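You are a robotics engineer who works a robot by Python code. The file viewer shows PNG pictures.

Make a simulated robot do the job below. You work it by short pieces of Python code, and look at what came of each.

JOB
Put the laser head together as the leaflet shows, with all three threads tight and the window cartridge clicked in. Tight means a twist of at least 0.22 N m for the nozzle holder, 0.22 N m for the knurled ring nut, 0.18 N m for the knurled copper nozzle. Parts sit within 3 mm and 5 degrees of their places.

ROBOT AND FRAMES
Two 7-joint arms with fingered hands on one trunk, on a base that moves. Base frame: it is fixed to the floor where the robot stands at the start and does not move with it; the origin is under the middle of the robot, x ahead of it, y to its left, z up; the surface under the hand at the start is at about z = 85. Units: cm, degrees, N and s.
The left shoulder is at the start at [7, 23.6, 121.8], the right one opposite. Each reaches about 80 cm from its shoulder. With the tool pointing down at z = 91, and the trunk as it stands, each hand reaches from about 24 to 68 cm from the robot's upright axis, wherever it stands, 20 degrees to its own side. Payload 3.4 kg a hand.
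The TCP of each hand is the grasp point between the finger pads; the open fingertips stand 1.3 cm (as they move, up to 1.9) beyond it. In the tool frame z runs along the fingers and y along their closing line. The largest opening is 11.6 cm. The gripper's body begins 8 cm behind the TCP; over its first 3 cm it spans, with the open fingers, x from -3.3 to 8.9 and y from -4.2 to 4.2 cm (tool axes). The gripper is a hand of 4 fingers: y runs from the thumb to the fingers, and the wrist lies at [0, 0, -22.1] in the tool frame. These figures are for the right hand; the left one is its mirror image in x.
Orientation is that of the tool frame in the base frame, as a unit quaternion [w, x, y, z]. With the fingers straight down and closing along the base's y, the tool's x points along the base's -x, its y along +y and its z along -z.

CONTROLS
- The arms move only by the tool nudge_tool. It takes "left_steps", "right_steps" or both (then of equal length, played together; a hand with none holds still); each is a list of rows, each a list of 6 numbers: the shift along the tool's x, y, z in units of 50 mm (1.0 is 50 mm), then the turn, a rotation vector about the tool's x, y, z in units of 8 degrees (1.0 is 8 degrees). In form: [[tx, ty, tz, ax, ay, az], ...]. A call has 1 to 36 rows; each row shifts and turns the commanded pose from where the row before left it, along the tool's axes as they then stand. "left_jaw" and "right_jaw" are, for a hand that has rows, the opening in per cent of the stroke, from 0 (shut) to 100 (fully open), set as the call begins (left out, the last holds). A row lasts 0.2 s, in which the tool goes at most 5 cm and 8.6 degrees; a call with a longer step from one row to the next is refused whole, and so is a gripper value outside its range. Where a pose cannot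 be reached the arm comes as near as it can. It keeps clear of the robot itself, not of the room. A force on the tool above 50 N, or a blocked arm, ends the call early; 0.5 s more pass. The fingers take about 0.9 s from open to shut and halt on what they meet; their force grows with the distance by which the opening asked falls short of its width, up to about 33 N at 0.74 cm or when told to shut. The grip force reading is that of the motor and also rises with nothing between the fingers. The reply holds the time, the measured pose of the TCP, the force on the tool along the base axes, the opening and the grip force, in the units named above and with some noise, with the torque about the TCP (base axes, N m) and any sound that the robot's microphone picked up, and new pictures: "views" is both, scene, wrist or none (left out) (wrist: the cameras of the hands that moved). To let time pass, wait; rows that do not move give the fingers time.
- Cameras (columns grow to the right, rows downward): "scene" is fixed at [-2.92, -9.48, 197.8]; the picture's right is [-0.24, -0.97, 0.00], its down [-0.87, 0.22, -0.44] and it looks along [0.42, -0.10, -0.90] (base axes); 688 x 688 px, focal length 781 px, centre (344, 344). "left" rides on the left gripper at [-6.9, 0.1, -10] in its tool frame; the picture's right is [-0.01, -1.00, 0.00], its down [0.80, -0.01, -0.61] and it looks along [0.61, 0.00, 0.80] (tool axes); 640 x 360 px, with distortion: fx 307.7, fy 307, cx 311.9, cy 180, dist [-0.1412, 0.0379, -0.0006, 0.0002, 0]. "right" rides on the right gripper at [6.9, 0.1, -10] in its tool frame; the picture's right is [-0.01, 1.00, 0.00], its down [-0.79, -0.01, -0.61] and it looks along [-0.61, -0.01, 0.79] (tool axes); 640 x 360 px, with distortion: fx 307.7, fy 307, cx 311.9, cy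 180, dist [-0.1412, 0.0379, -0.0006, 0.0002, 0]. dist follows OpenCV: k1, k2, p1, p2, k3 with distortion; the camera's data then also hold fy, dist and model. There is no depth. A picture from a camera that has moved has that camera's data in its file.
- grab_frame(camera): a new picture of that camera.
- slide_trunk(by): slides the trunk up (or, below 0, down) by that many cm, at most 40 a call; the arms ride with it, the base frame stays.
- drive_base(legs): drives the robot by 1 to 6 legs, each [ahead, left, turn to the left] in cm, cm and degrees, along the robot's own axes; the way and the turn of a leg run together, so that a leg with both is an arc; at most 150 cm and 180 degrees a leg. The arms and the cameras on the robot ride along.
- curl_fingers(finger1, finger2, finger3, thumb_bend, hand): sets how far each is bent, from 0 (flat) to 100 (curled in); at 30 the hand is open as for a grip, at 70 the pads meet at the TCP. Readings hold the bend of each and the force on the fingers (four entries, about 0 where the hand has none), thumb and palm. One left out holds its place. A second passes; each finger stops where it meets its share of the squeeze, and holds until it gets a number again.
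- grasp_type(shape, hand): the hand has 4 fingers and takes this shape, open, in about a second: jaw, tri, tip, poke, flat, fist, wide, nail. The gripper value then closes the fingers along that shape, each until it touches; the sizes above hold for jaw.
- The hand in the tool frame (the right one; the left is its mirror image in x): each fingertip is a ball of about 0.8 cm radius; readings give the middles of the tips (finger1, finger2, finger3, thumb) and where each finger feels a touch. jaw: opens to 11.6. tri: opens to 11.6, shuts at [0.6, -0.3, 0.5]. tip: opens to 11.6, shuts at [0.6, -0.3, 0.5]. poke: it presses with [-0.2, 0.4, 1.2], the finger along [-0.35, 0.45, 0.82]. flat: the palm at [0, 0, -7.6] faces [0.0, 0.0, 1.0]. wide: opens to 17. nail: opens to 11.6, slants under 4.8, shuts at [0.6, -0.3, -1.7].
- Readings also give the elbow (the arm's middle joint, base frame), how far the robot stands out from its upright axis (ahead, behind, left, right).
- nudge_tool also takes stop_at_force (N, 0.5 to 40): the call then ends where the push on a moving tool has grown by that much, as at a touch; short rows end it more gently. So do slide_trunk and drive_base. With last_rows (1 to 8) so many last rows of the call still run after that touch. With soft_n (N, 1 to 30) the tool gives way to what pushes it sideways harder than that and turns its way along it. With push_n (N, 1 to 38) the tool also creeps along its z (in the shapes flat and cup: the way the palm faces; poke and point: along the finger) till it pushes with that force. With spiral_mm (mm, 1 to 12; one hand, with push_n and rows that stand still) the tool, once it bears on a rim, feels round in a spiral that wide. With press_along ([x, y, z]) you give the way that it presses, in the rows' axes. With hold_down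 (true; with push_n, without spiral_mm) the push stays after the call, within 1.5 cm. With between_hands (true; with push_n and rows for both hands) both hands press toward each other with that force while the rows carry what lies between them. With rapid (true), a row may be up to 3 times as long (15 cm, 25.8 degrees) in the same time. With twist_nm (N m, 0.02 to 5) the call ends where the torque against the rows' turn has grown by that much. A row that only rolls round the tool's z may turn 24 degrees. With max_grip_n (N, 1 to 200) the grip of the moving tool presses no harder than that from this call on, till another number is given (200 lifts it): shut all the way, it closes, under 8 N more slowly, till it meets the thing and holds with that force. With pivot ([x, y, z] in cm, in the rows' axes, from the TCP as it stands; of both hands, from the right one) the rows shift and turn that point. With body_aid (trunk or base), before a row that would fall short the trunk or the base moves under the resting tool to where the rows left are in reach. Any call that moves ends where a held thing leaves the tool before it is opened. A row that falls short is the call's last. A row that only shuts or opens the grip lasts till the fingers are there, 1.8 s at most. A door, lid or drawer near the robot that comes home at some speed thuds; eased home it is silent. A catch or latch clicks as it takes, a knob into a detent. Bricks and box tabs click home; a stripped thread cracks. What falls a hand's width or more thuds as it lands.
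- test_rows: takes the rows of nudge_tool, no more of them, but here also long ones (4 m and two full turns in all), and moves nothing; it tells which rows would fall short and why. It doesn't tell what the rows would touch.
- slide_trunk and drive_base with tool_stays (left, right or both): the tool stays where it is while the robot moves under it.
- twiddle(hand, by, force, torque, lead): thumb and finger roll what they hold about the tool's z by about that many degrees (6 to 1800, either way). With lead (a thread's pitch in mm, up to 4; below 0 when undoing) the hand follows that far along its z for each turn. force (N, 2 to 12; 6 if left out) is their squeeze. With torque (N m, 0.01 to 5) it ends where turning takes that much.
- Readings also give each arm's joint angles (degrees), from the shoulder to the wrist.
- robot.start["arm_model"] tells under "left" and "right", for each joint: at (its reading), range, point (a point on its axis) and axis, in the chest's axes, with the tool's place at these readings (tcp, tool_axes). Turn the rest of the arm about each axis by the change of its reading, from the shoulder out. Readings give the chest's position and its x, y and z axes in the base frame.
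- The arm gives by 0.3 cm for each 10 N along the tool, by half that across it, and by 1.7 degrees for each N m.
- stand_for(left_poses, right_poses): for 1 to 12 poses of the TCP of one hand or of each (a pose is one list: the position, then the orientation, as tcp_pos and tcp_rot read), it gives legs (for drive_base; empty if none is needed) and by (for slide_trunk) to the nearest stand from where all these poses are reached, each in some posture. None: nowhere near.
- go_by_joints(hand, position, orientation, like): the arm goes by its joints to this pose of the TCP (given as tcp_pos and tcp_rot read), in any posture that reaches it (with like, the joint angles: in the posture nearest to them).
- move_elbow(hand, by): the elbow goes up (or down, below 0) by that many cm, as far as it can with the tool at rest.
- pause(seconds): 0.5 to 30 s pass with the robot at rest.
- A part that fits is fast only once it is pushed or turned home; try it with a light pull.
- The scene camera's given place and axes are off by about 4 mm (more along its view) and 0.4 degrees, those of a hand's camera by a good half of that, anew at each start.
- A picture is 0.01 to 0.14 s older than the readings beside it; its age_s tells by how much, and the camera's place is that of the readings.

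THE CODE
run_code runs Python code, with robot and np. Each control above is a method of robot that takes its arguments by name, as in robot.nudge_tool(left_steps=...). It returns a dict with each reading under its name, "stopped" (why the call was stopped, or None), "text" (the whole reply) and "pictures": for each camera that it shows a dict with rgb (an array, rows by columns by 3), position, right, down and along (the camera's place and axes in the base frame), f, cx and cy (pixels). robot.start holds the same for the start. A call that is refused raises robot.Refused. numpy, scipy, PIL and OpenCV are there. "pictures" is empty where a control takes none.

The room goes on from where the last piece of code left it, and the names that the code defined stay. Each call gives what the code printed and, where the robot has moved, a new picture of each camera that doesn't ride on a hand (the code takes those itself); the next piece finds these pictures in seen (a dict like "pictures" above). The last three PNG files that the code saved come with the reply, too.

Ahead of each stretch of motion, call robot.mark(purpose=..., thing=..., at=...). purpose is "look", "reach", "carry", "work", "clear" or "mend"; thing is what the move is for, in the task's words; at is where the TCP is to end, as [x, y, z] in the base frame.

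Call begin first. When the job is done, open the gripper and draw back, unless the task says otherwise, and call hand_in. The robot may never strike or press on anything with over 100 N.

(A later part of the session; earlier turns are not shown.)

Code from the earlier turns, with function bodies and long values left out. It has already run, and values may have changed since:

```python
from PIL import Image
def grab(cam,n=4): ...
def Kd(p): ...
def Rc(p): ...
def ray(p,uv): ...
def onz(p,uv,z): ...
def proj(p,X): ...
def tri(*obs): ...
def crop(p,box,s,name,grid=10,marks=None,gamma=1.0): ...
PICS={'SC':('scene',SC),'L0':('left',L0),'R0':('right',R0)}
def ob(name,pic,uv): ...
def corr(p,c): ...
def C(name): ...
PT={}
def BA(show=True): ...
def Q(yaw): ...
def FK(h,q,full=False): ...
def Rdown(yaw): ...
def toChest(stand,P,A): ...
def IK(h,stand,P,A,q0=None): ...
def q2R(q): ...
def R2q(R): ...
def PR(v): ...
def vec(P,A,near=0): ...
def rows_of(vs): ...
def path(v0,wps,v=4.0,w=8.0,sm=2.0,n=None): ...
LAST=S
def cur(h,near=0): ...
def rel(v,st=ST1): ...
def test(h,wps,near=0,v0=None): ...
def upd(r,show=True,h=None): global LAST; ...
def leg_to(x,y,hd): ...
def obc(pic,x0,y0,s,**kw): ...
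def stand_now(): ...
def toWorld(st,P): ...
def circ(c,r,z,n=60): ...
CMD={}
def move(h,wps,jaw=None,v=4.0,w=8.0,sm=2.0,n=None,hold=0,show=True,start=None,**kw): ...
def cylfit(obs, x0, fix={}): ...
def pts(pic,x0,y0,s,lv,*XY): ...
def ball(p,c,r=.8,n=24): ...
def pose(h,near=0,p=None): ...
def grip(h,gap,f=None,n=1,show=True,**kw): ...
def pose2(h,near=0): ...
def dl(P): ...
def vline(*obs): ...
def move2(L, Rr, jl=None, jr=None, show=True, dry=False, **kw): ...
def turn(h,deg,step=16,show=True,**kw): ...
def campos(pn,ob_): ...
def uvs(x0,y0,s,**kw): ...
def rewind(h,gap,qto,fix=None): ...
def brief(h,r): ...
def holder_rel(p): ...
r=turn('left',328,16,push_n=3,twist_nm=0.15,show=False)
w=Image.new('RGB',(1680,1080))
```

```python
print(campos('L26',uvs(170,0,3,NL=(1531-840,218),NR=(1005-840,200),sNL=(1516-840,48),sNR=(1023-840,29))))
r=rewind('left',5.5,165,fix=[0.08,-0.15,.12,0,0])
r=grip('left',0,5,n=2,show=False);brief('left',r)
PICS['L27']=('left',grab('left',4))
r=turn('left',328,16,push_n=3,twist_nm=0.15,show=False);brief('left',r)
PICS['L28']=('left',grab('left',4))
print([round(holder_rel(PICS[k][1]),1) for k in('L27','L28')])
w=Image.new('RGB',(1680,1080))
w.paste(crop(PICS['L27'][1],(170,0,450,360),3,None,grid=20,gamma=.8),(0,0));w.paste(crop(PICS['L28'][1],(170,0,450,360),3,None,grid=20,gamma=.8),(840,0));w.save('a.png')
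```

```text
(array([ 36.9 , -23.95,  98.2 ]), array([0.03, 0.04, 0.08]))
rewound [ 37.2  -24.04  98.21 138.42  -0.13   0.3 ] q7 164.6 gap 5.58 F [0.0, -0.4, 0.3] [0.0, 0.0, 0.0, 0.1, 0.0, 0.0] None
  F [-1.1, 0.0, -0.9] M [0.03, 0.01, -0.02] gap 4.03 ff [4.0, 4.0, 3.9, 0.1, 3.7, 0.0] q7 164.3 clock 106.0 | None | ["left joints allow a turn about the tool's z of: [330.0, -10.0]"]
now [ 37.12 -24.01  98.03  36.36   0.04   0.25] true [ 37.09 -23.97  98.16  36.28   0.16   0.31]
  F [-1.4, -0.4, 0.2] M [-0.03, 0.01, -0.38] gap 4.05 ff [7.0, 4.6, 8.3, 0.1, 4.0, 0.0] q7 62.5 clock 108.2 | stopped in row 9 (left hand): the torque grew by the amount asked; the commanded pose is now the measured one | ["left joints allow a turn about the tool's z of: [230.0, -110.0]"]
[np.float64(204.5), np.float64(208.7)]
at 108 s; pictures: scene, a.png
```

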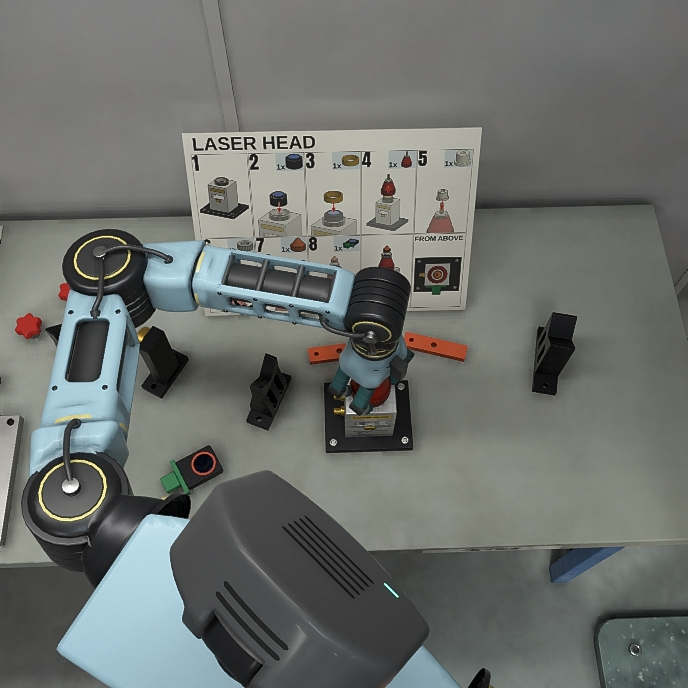

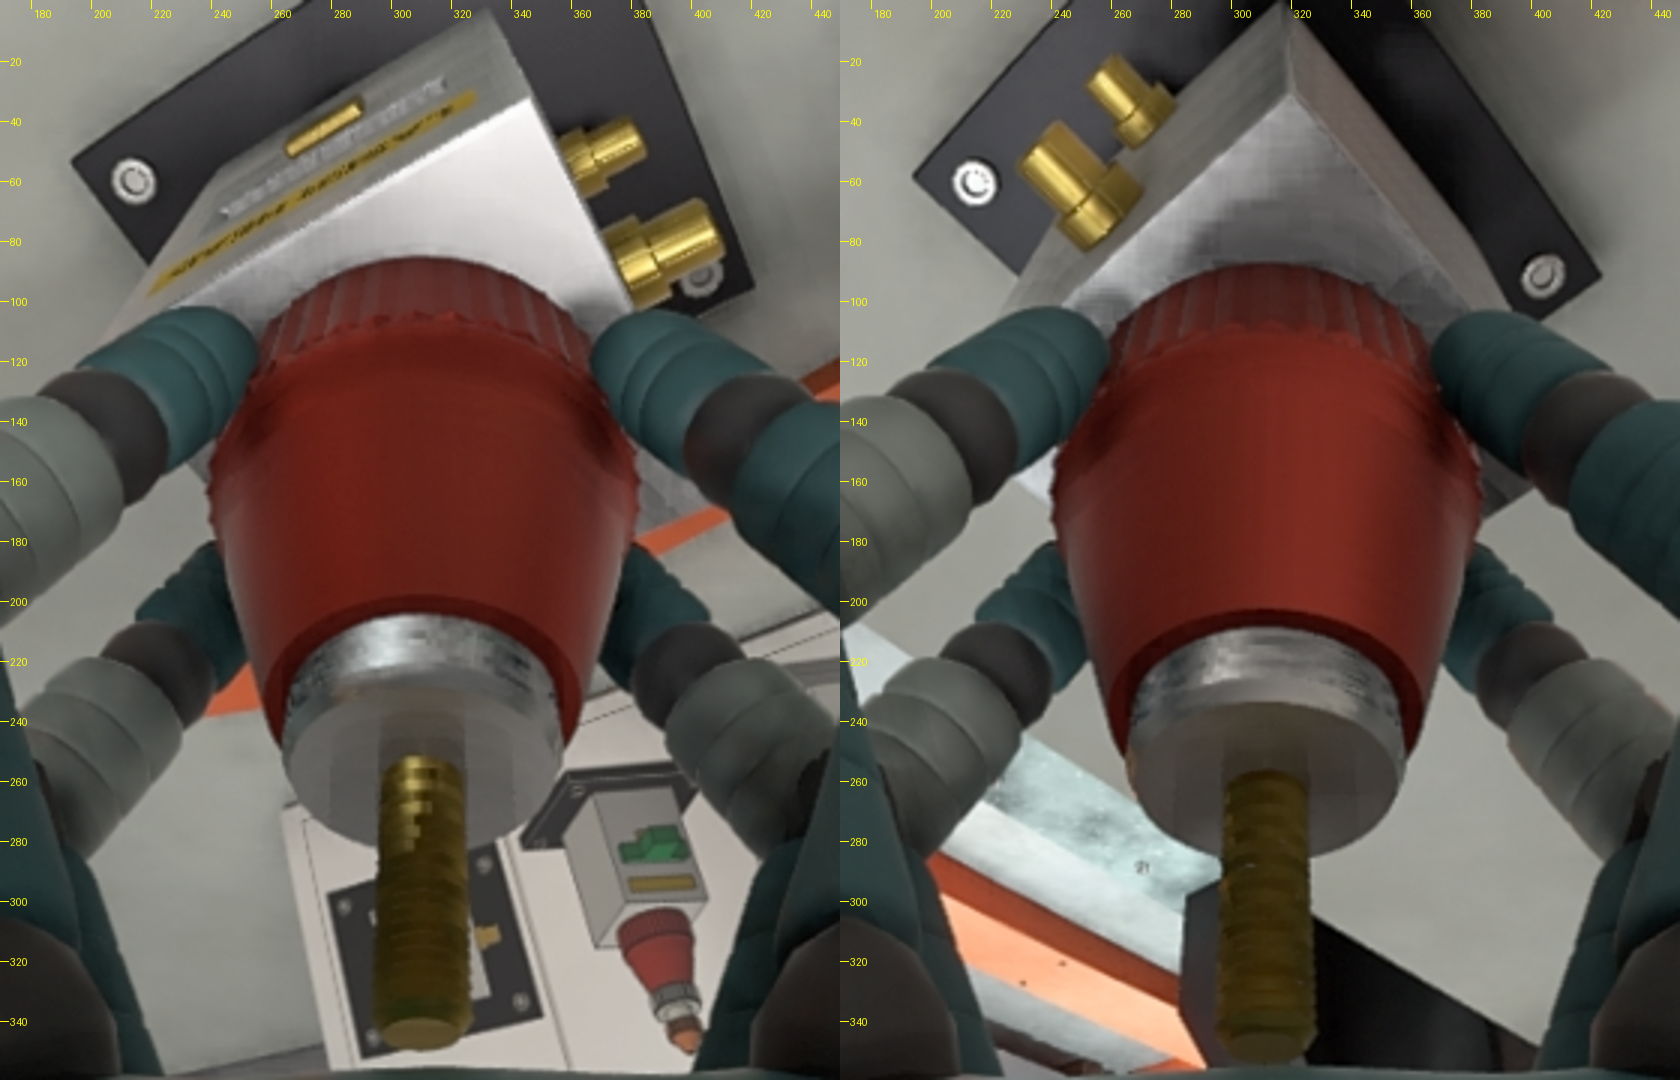

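```python
print(LAST['text'][-600:])
rows=[[0,0,0,0,0,2/8]]*4+[[0.]*6]*2
r=upd(robot.nudge_tool(left_steps=rows),True,'left')
PICS['L29']=('left',grab('left',4))
w=Image.new('RGB',(1680,1080))
w.paste(crop(PICS['L28'][1],(240,70,380,250),6,None,grid=20,gamma=.8),(0,0));w.paste(crop(PICS['L29'][1],(240,70,380,250),6,None,grid=20,gamma=.8),(840,0));w.save('a.png')
```

```text
4, 0.21], [-1.51, -0.86, 0.36], [1.33, -0.85, 0.34]]
right_joint angles: [71.7, 83.3, -57.0, 113.0, -86.2, 104.3, -150.6]
right_elbow: [-25.7, -47.8, 122.43]
left joints allow a turn about the tool's z of: [230.0, -110.0]
trunk travel left (down, up): [-73.3, 20.7]
robot x, y, heading: [0.07, -2.61, -43.3]
stands out: [48.6, 26.3, 44.4, 57.1]
chest position: [-0.07, -2.83, 122.66]
chest axes: [[0.7262, -0.6874, -0.0026], [0.6874, 0.7262, 0.0011], [0.0011, -0.0026, 1.0]]
stops so far: 1
stopped in row 9 (left hand): the torque grew by the amount asked; the commanded pose is now the measured one
clock: 110.0
left_tcp_pos: [37.18, -24.17, 98.02]
left_tcp_rot: [-0.004, -0.254, 0.967, -0.001]
left_ft_force: [0.7, 0.4, -0.1]
left_mean force: [0.01, 0.46, 0.08]
left_moment: [0.01, -0.03, 0.28]
left_finger_gap: 3.98
left_grip_force: 5.3
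left_shape: jaw
left_bend: [56.0, 57.0, 56.0, 56.0]
left_finger forces: [3.9, 6.4, 3.4, 0.0, 6.7, 0.0]
left_fingertips: [[-1.88, 2.89, 0.49], [1.94, 2.82, 0.42], [1.91, -2.8, 0.52], [-1.89, -2.66, 0.41]]
left_touch: [[-1.54, 2.31, 0.56], [1.47, 2.28, 0.45], [1.5, -2.11, 0.53], [-1.57, -2.14, 0.41]]
left_joint angles: [81.1, 38.4, -84.5, 111.7, -96.3, 92.0, 55.7]
left_elbow: [48.01, 4.77, 119.15]
left joints allow a turn about the tool's z of: [220.0, -120.0]
robot x, y, heading: [0.07, -2.62, -43.3]
stops so far: 1
at 110 s; pictures: scene, a.png
```

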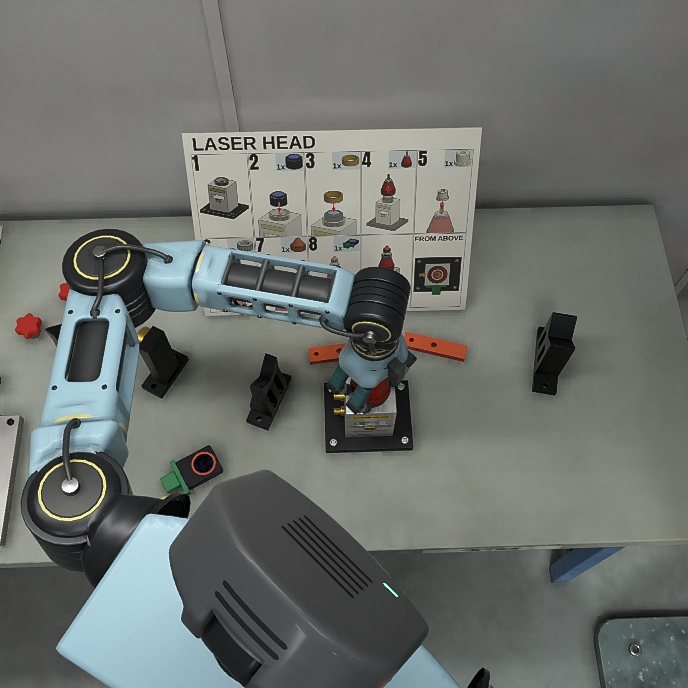

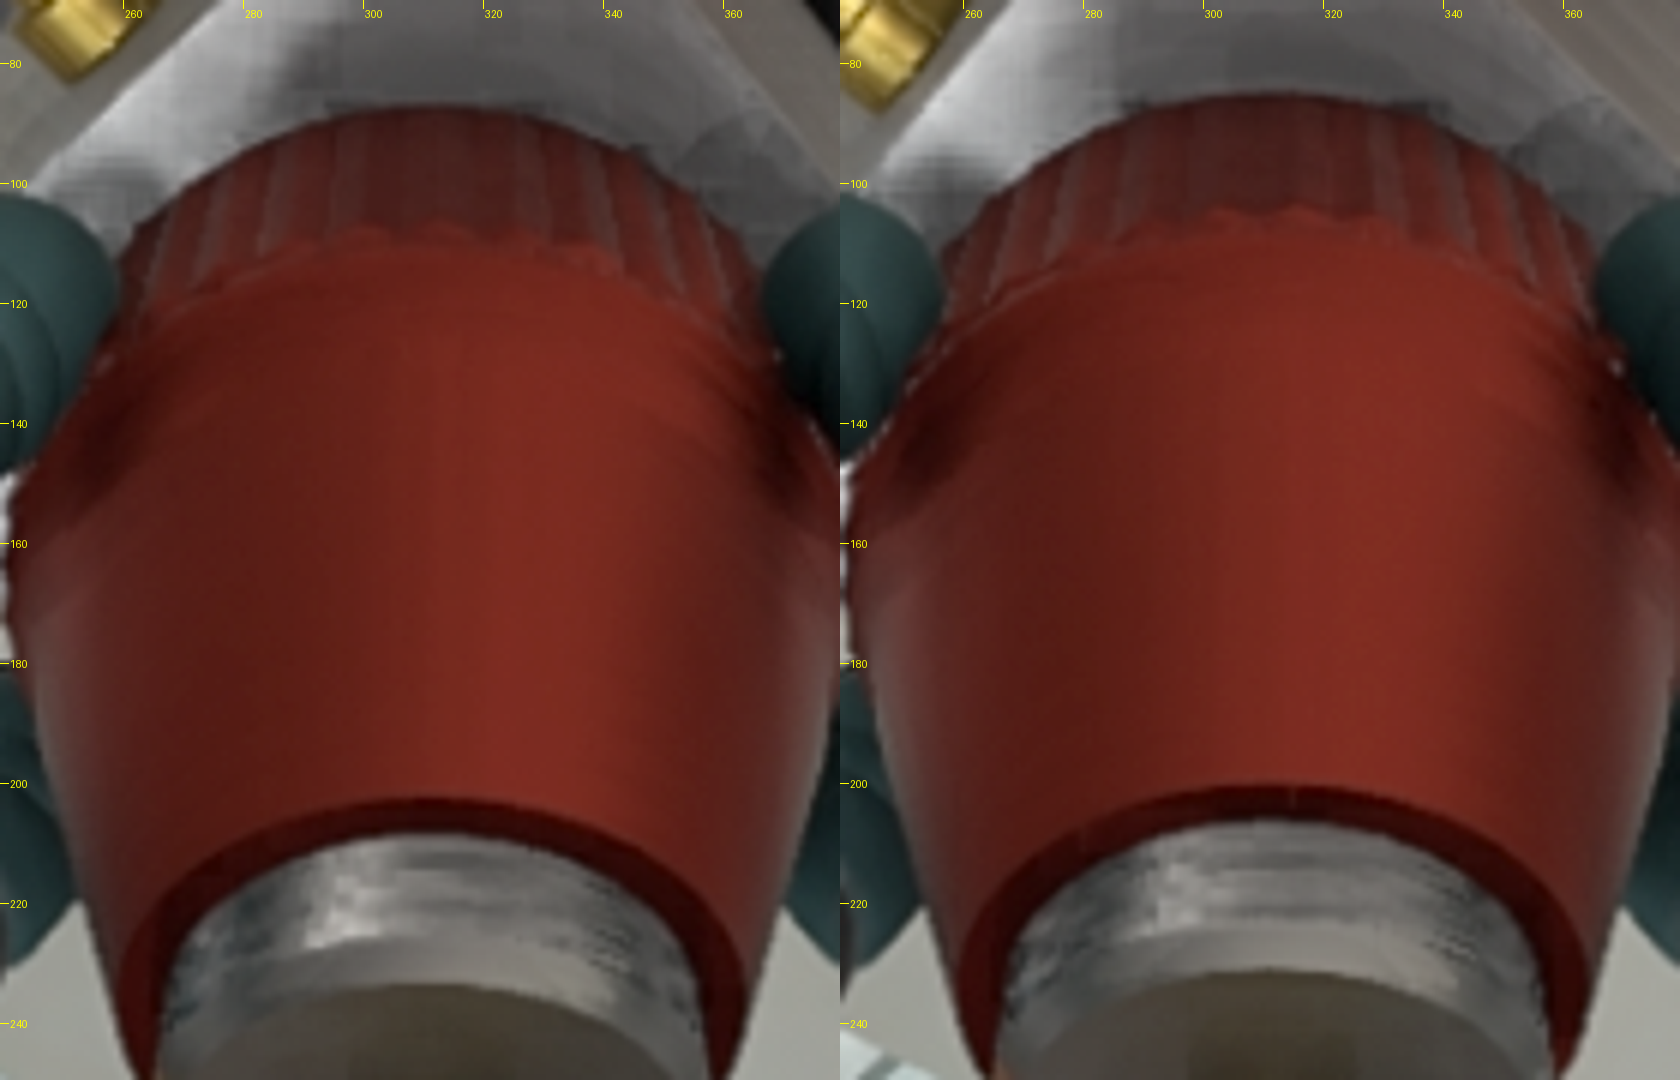

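```python
CMD['left']=pose2('left',30);CMD['left'][4:]=0
robot.mark(purpose='clear',thing='nozzle holder',at=[37.1,-24,109])
r=grip('left',6.0,show=False);brief('left',r)
c=CMD['left']
r=move('left',[[c[0],c[1],109.5,c[3]]],v=3,sm=2,show=False);brief('left',r)
PICS['L30']=('left',grab('left',4))
robot.mark(purpose='reach',thing='ceramic ring',at=[27.05,-9.75,87])
r=upd(robot.drive_base(legs=[leg_to(-0.4,-3.5,-18)]))
PICS['L31']=('left',grab('left',6));PICS['S31']=('scene',grab('scene',6))
w=Image.new('RGB',(1800,900))
w.paste(crop(C('L12'),(298,111,328,141),30,None,gamma=1),(0,0));w.paste(crop(C('SC'),(274,485,304,515),30,None,gamma=1),(900,0));w.save('a.png')
crop(C('L31'),(0,0,640,360),2,'b.png',grid=40)
crop(C('S31'),(335,345,405,440),12,'c.png',gamma=.8)
```

```text
F [0.2, 0.4, -0.3] M [0.01, -0.01, -0.01] gap 6.01 ff [0.0, 0.0, 0.0, 0.1, 0.1, 0.1] q7 55.1 clock 111.6 | None | ["left joints allow a turn about the tool's z of: [220.0, -120.0]"]
rows 6 cmd [ 37.12 -24.17 109.5   29.44   0.     0.  ] meas [ 37.23 -23.96 109.52  28.85  -0.23   0.42]
  F [0.5, -0.1, 0.5] M [-0.01, 0.0, -0.02] gap 6.0 ff [0.0, 0.0, 0.0, 0.0, 0.1, 0.0] q7 55.5 clock 113.5 | None | ["left joints allow a turn about the tool's z of: [220.0, -120.0]"]
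clock: 115.3
left_tcp_pos: [42.36, -7.21, 109.67]
left_tcp_rot: [-0.005, -0.451, 0.893, -0.001]
left_ft_force: [0.6, 0.1, 0.5]
left_moment: [-0.01, 0.0, 0.01]
left_finger_gap: 6.0
left_grip_force: 0.0
left_shape: jaw
left_bend: [49.0, 49.0, 49.0, 49.0]
left_finger forces: [0.0, 0.1, 0.0, 0.0, 0.0, 0.1]
left_fingertips: [[-1.95, 3.85, 0.44], [1.89, 3.77, 0.49], [1.86, -3.8, 0.5], [-1.98, -3.8, 0.44]]
left_joint angles: [94.6, 37.1, -77.8, 108.8, -81.3, 102.5, 55.5]
left_elbow: [40.44, 22.35, 124.79]
right_tcp_pos: [24.79, -52.95, 107.74]
right_tcp_rot: [-0.001, 0.811, 0.585, 0.001]
right_ft_force: [-0.3, -0.7, -0.9]
right_moment: [-0.01, 0.0, 0.01]
right_finger_gap: 1.4
right_grip_force: 8.0
right_shape: jaw
right_bend: [66.0, 65.0, 67.0, 67.0]
right_finger forces: [9.0, 7.8, 9.8, 0.0, 6.3, 0.0]
right_fingertips: [[1.94, 1.52, 0.3], [-1.85, 1.58, 0.32], [-1.95, -1.31, 0.4], [1.77, -1.17, 0.37]]
right_touch: [[1.42, 1.12, 0.42], [-1.53, 1.25, 0.34], [-1.54, -0.92, 0.39], [1.35, -0.79, 0.32]]
right_joint angles: [70.1, 82.9, -54.1, 112.7, -86.1, 105.6, -150.5]
right_elbow: [-4.18, -55.39, 121.66]
trunk travel left (down, up): [-72.7, 21.3]
robot x, y, heading: [-0.88, -3.58, -18.8]
stands out: [49.1, 26.3, 44.2, 57.2]
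chest position: [-0.43, -3.72, 122.01]
chest axes: [[0.9473, -0.3202, -0.0025], [0.3202, 0.9473, 0.0016], [0.0018, -0.0023, 1.0]]
stops so far: 1
at 115 s; pictures: scene, a.png, b.png, c.png
```

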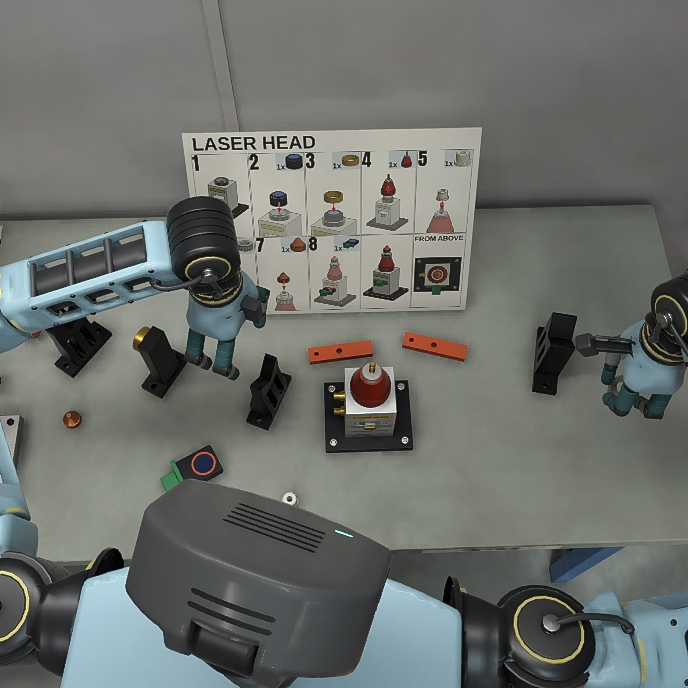

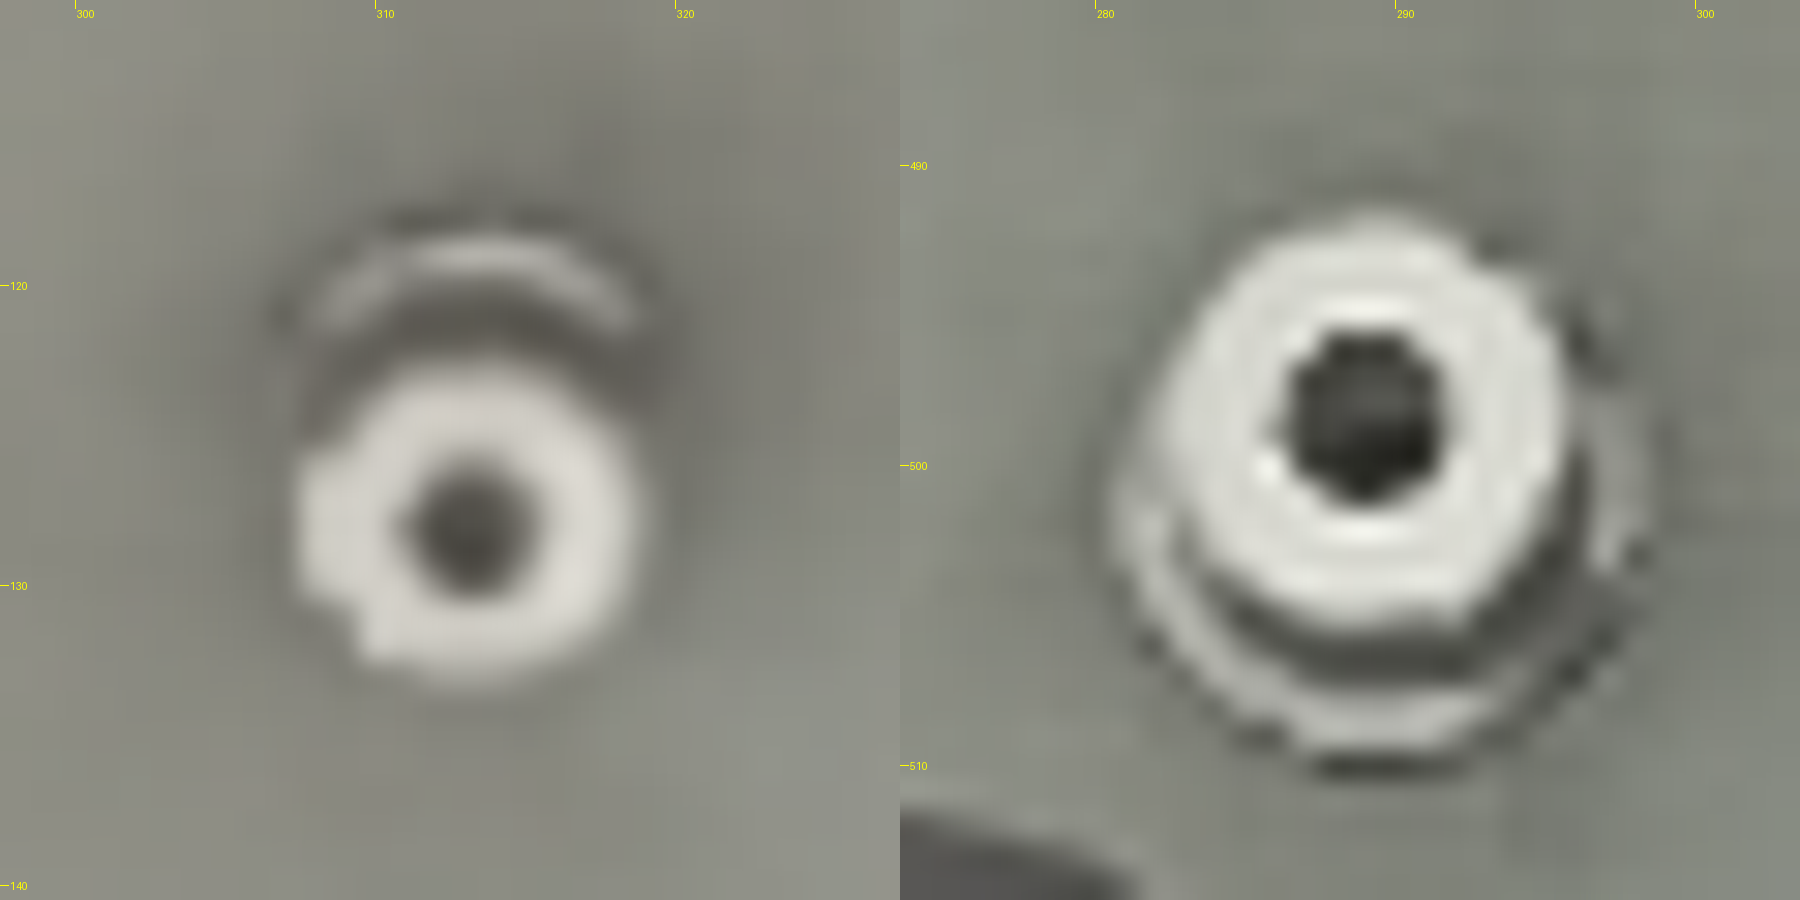

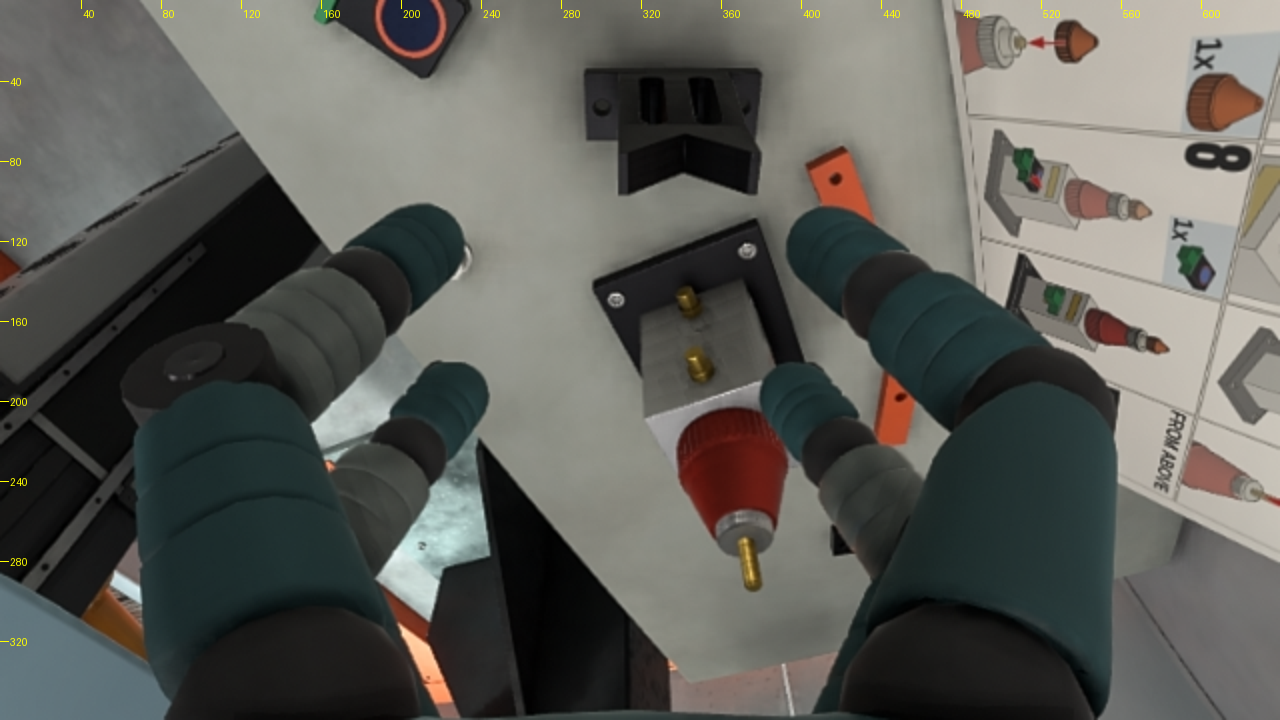

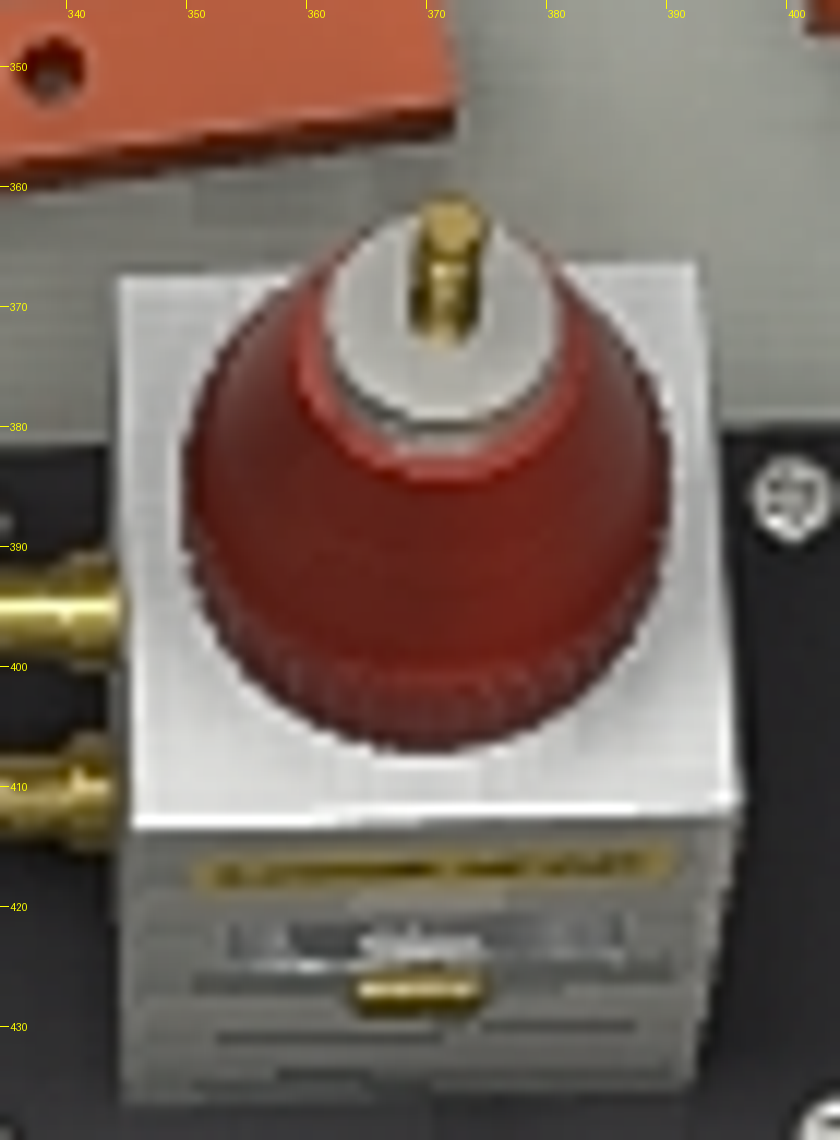

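```python
CMD['left']=pose2('left',54);CMD['right']=pose2('right',252)
r=upd(robot.grasp_type(shape='tri',hand='left'),True,'left')
PICS['L32']=('left',grab('left',6))
crop(C('L32'),(0,0,640,360),2,'a.png',grid=40)
crop(C('L31'),(290,100,420,305),7,'b.png')
crop(C('L31'),(480,50,640,190),9,'c.png')
```

```text
clock: 116.2
left_tcp_pos: [42.39, -7.16, 109.66]
left_tcp_rot: [-0.005, -0.451, 0.893, -0.001]
left_ft_force: [0.2, 0.2, 0.1]
left_moment: [0.01, -0.02, -0.01]
left_finger_gap: 11.47
left_grip_force: 0.3
left_shape: tri
left_bend: [31.0, 31.0, 31.0, 30.0]
left_finger forces: [0.0, 0.1, 0.0, 0.0, 0.0, 0.0]
left_fingertips: [[-1.89, 6.5, 0.5], [1.85, 6.49, 0.44], [1.88, -6.51, 0.51], [-1.9, -6.46, 0.49]]
left_joint angles: [94.6, 37.1, -77.8, 108.8, -81.3, 102.5, 55.5]
left_elbow: [40.44, 22.35, 124.79]
robot x, y, heading: [-0.88, -3.58, -18.8]
stops so far: 1
at 116 s; pictures: scene, a.png, b.png, c.png
```

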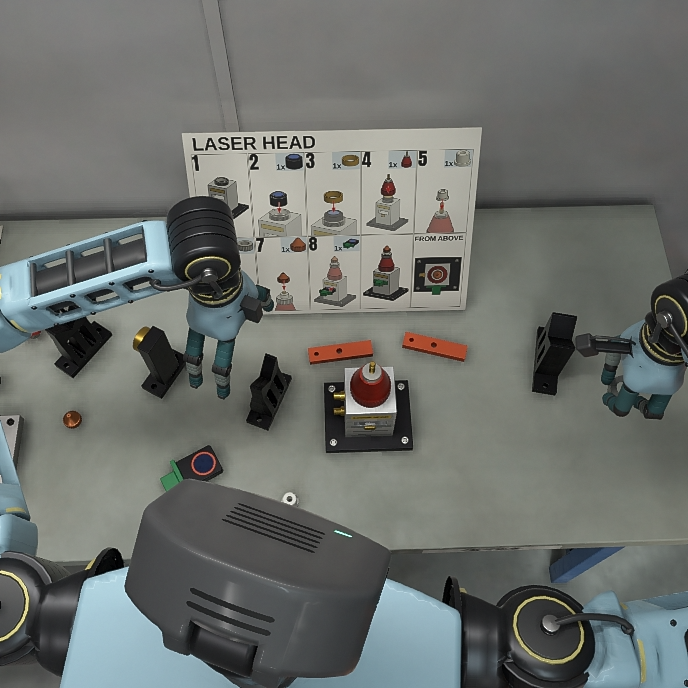

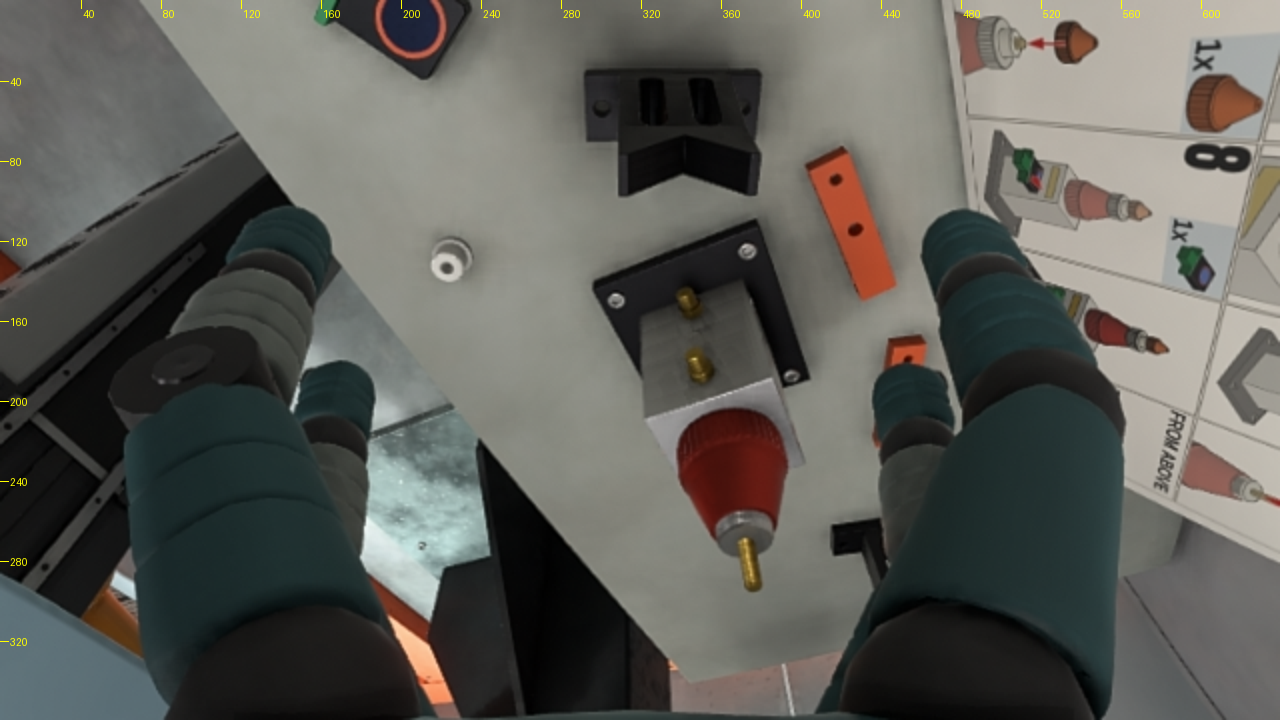

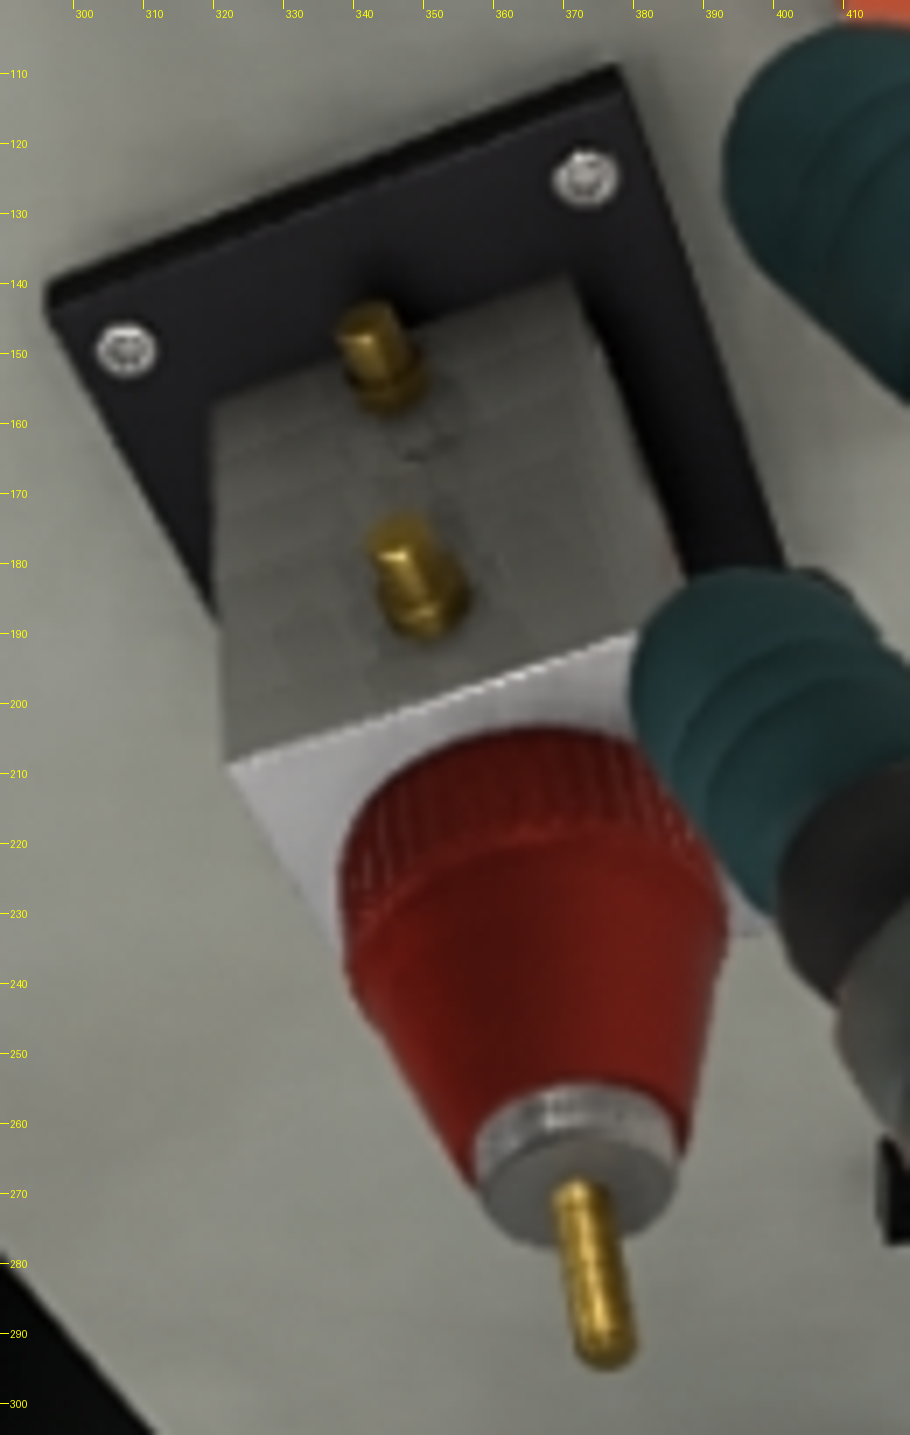

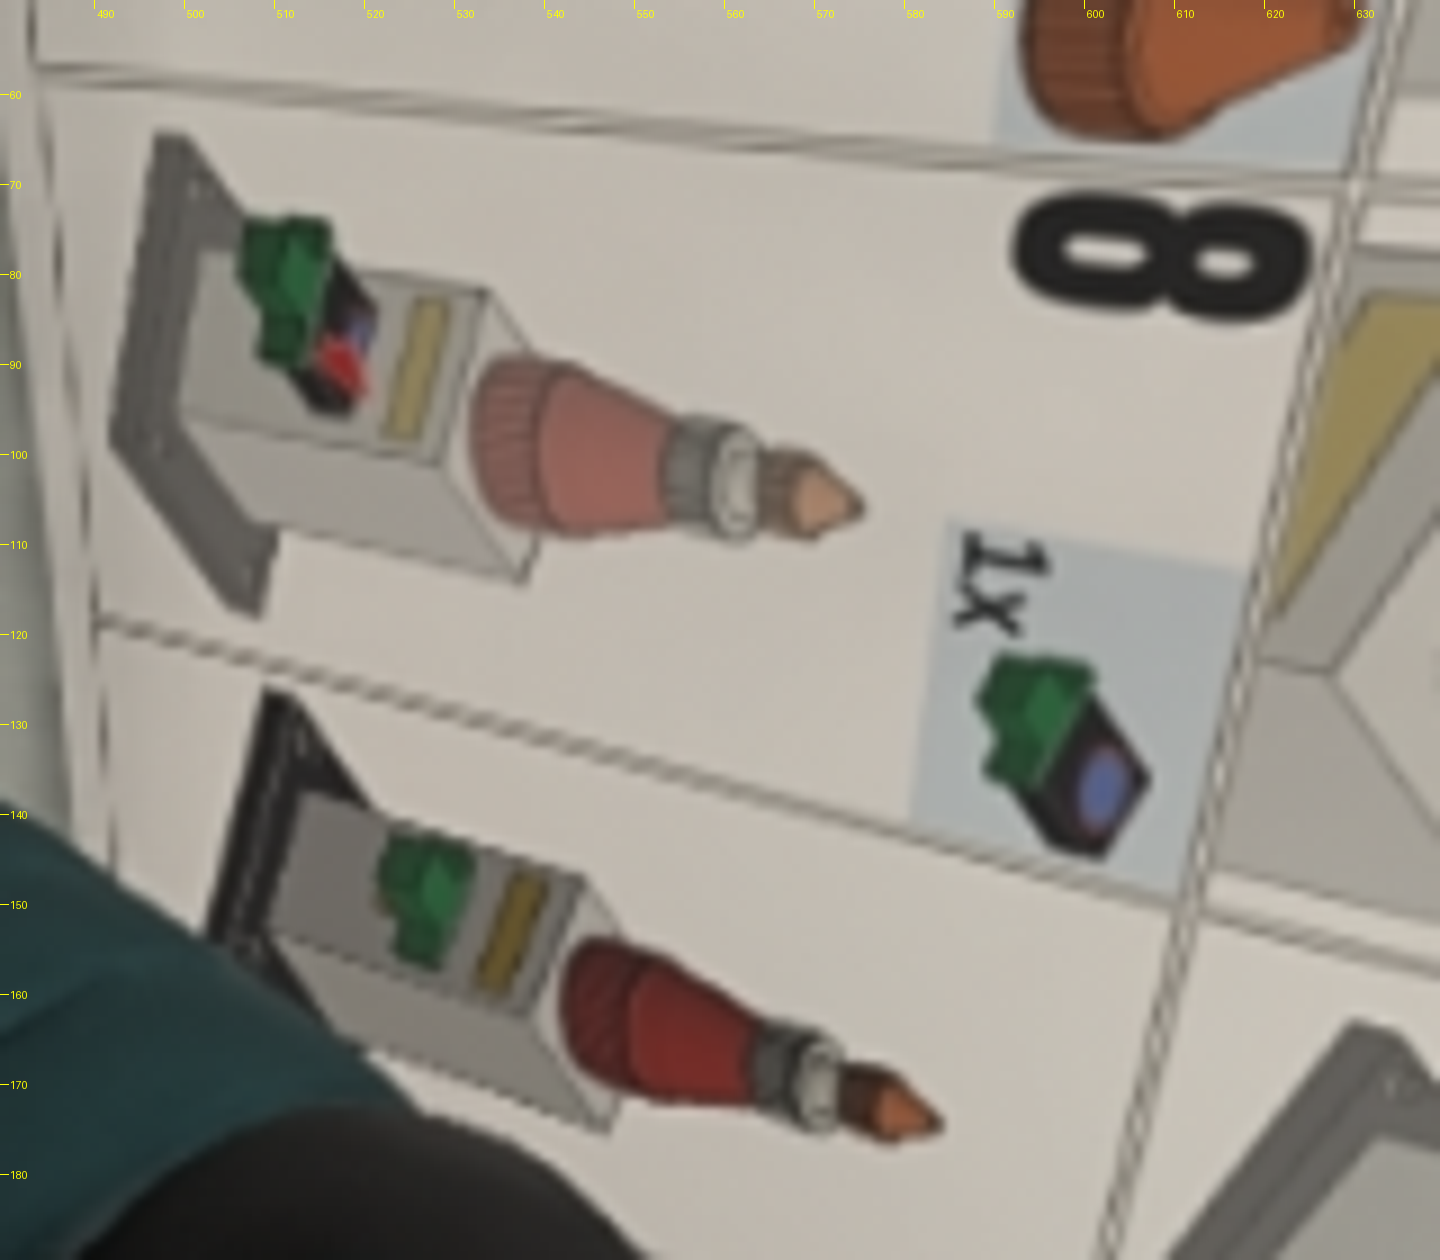

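```python
obc('L31',290,100,7,NL=(226,768),sNL=(126,349),sFL=(585,178),stem2=(607,1349))
obc('S31',335,345,12,stem2=(453,226))
obc('L32',0,0,2,cer=(447,267.5),sNL=(616,300),sFL=(747.5,251),sFR=(792,377))
obc('L12',298,111,30,cer=(472,530))
BA(False); B=np.mean([PT[k] for k in('FL','FR','NR','NL')],0); print('B',B,PT['stem2'],PT['cer'])
CMD['left'][4:]=[-0.2,0.4]
def tcp_for(P,off,yaw): return np.array(P,float)-Rdown(yaw)@np.array(off,float)
g=tcp_for([PT['cer'][0],PT['cer'][1],0],[-.6,-.3,0],54)
wp=[[31,-8.8,104,54],[g[0],g[1],97,54],[g[0],g[1],91,54]]
print(test('left',wp+[[g[0],g[1],86.5,54],[g[0],g[1],108,54],[37.4,-23.6,108,54],[37.4,-23.6,104,54]],v0=CMD['left']))
robot.mark(purpose='reach',thing='ceramic ring',at=[g[0],g[1],86.7])
r=move('left',wp,jaw=3.4,v=[4,3.5,3],sm=2.5)
print('true',pose('left',54))
PICS['L33']=('left',grab('left',6))
crop(C('L33'),(190,30,440,260),6,'a.png',grid=20)
```

```text
{'scene': array([ 0.17, -0.1 ,  0.96,  0.07, -0.46, -0.09]), 'left': array([ 0.04, -0.09,  0.03, -0.  ,  0.02, -0.08]), 'right': array([-0.05,  0.24, -0.03,  0.14, -0.06, -0.02])} cost 23.194859321772842
B [ 37.07 -24.07  96.1 ] [ 37.06 -24.09 104.82] [27.17 -9.86 86.91]
every row is in reach
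left fingertips at the last pose, as now bent (base frame): [[33.3, -18.2, 103.5], [31.1, -21.3, 103.5], [41.6, -28.9, 103.5], [43.8, -25.8, 103.5]]
clock: 118.9
left_tcp_pos: [26.75, -10.09, 90.89]
left_tcp_rot: [0.002, -0.452, 0.892, 0.0]
left_ft_force: [-0.2, 0.2, -0.4]
left_moment: [0.01, -0.01, -0.02]
left_finger_gap: 3.39
left_grip_force: 0.1
left_shape: tri
left_bend: [58.0, 59.0, 59.0, 58.0]
left_finger forces: [0.0, 0.1, 0.0, 0.1, 0.0, 0.1]
left_fingertips: [[-1.91, 2.45, 0.52], [1.95, 2.45, 0.56], [1.86, -2.56, 0.42], [-1.94, -2.48, 0.5]]
left_joint angles: [77.9, 25.0, -98.8, 127.4, -107.5, 85.8, 86.3]
left_elbow: [40.38, 17.06, 116.41]
left joints allow a turn about the tool's z of: [260.0, -90.0]
robot x, y, heading: [-0.88, -3.58, -18.8]
stops so far: 1
rows 11 cmd [ 26.57 -10.17  91.    54.     0.     0.  ] meas [ 26.75 -10.09  90.89  53.75   0.1   -0.2 ]
true [ 26.69 -10.15  90.97  53.74  -0.03  -0.2 ]
at 119 s; pictures: scene, a.png
```

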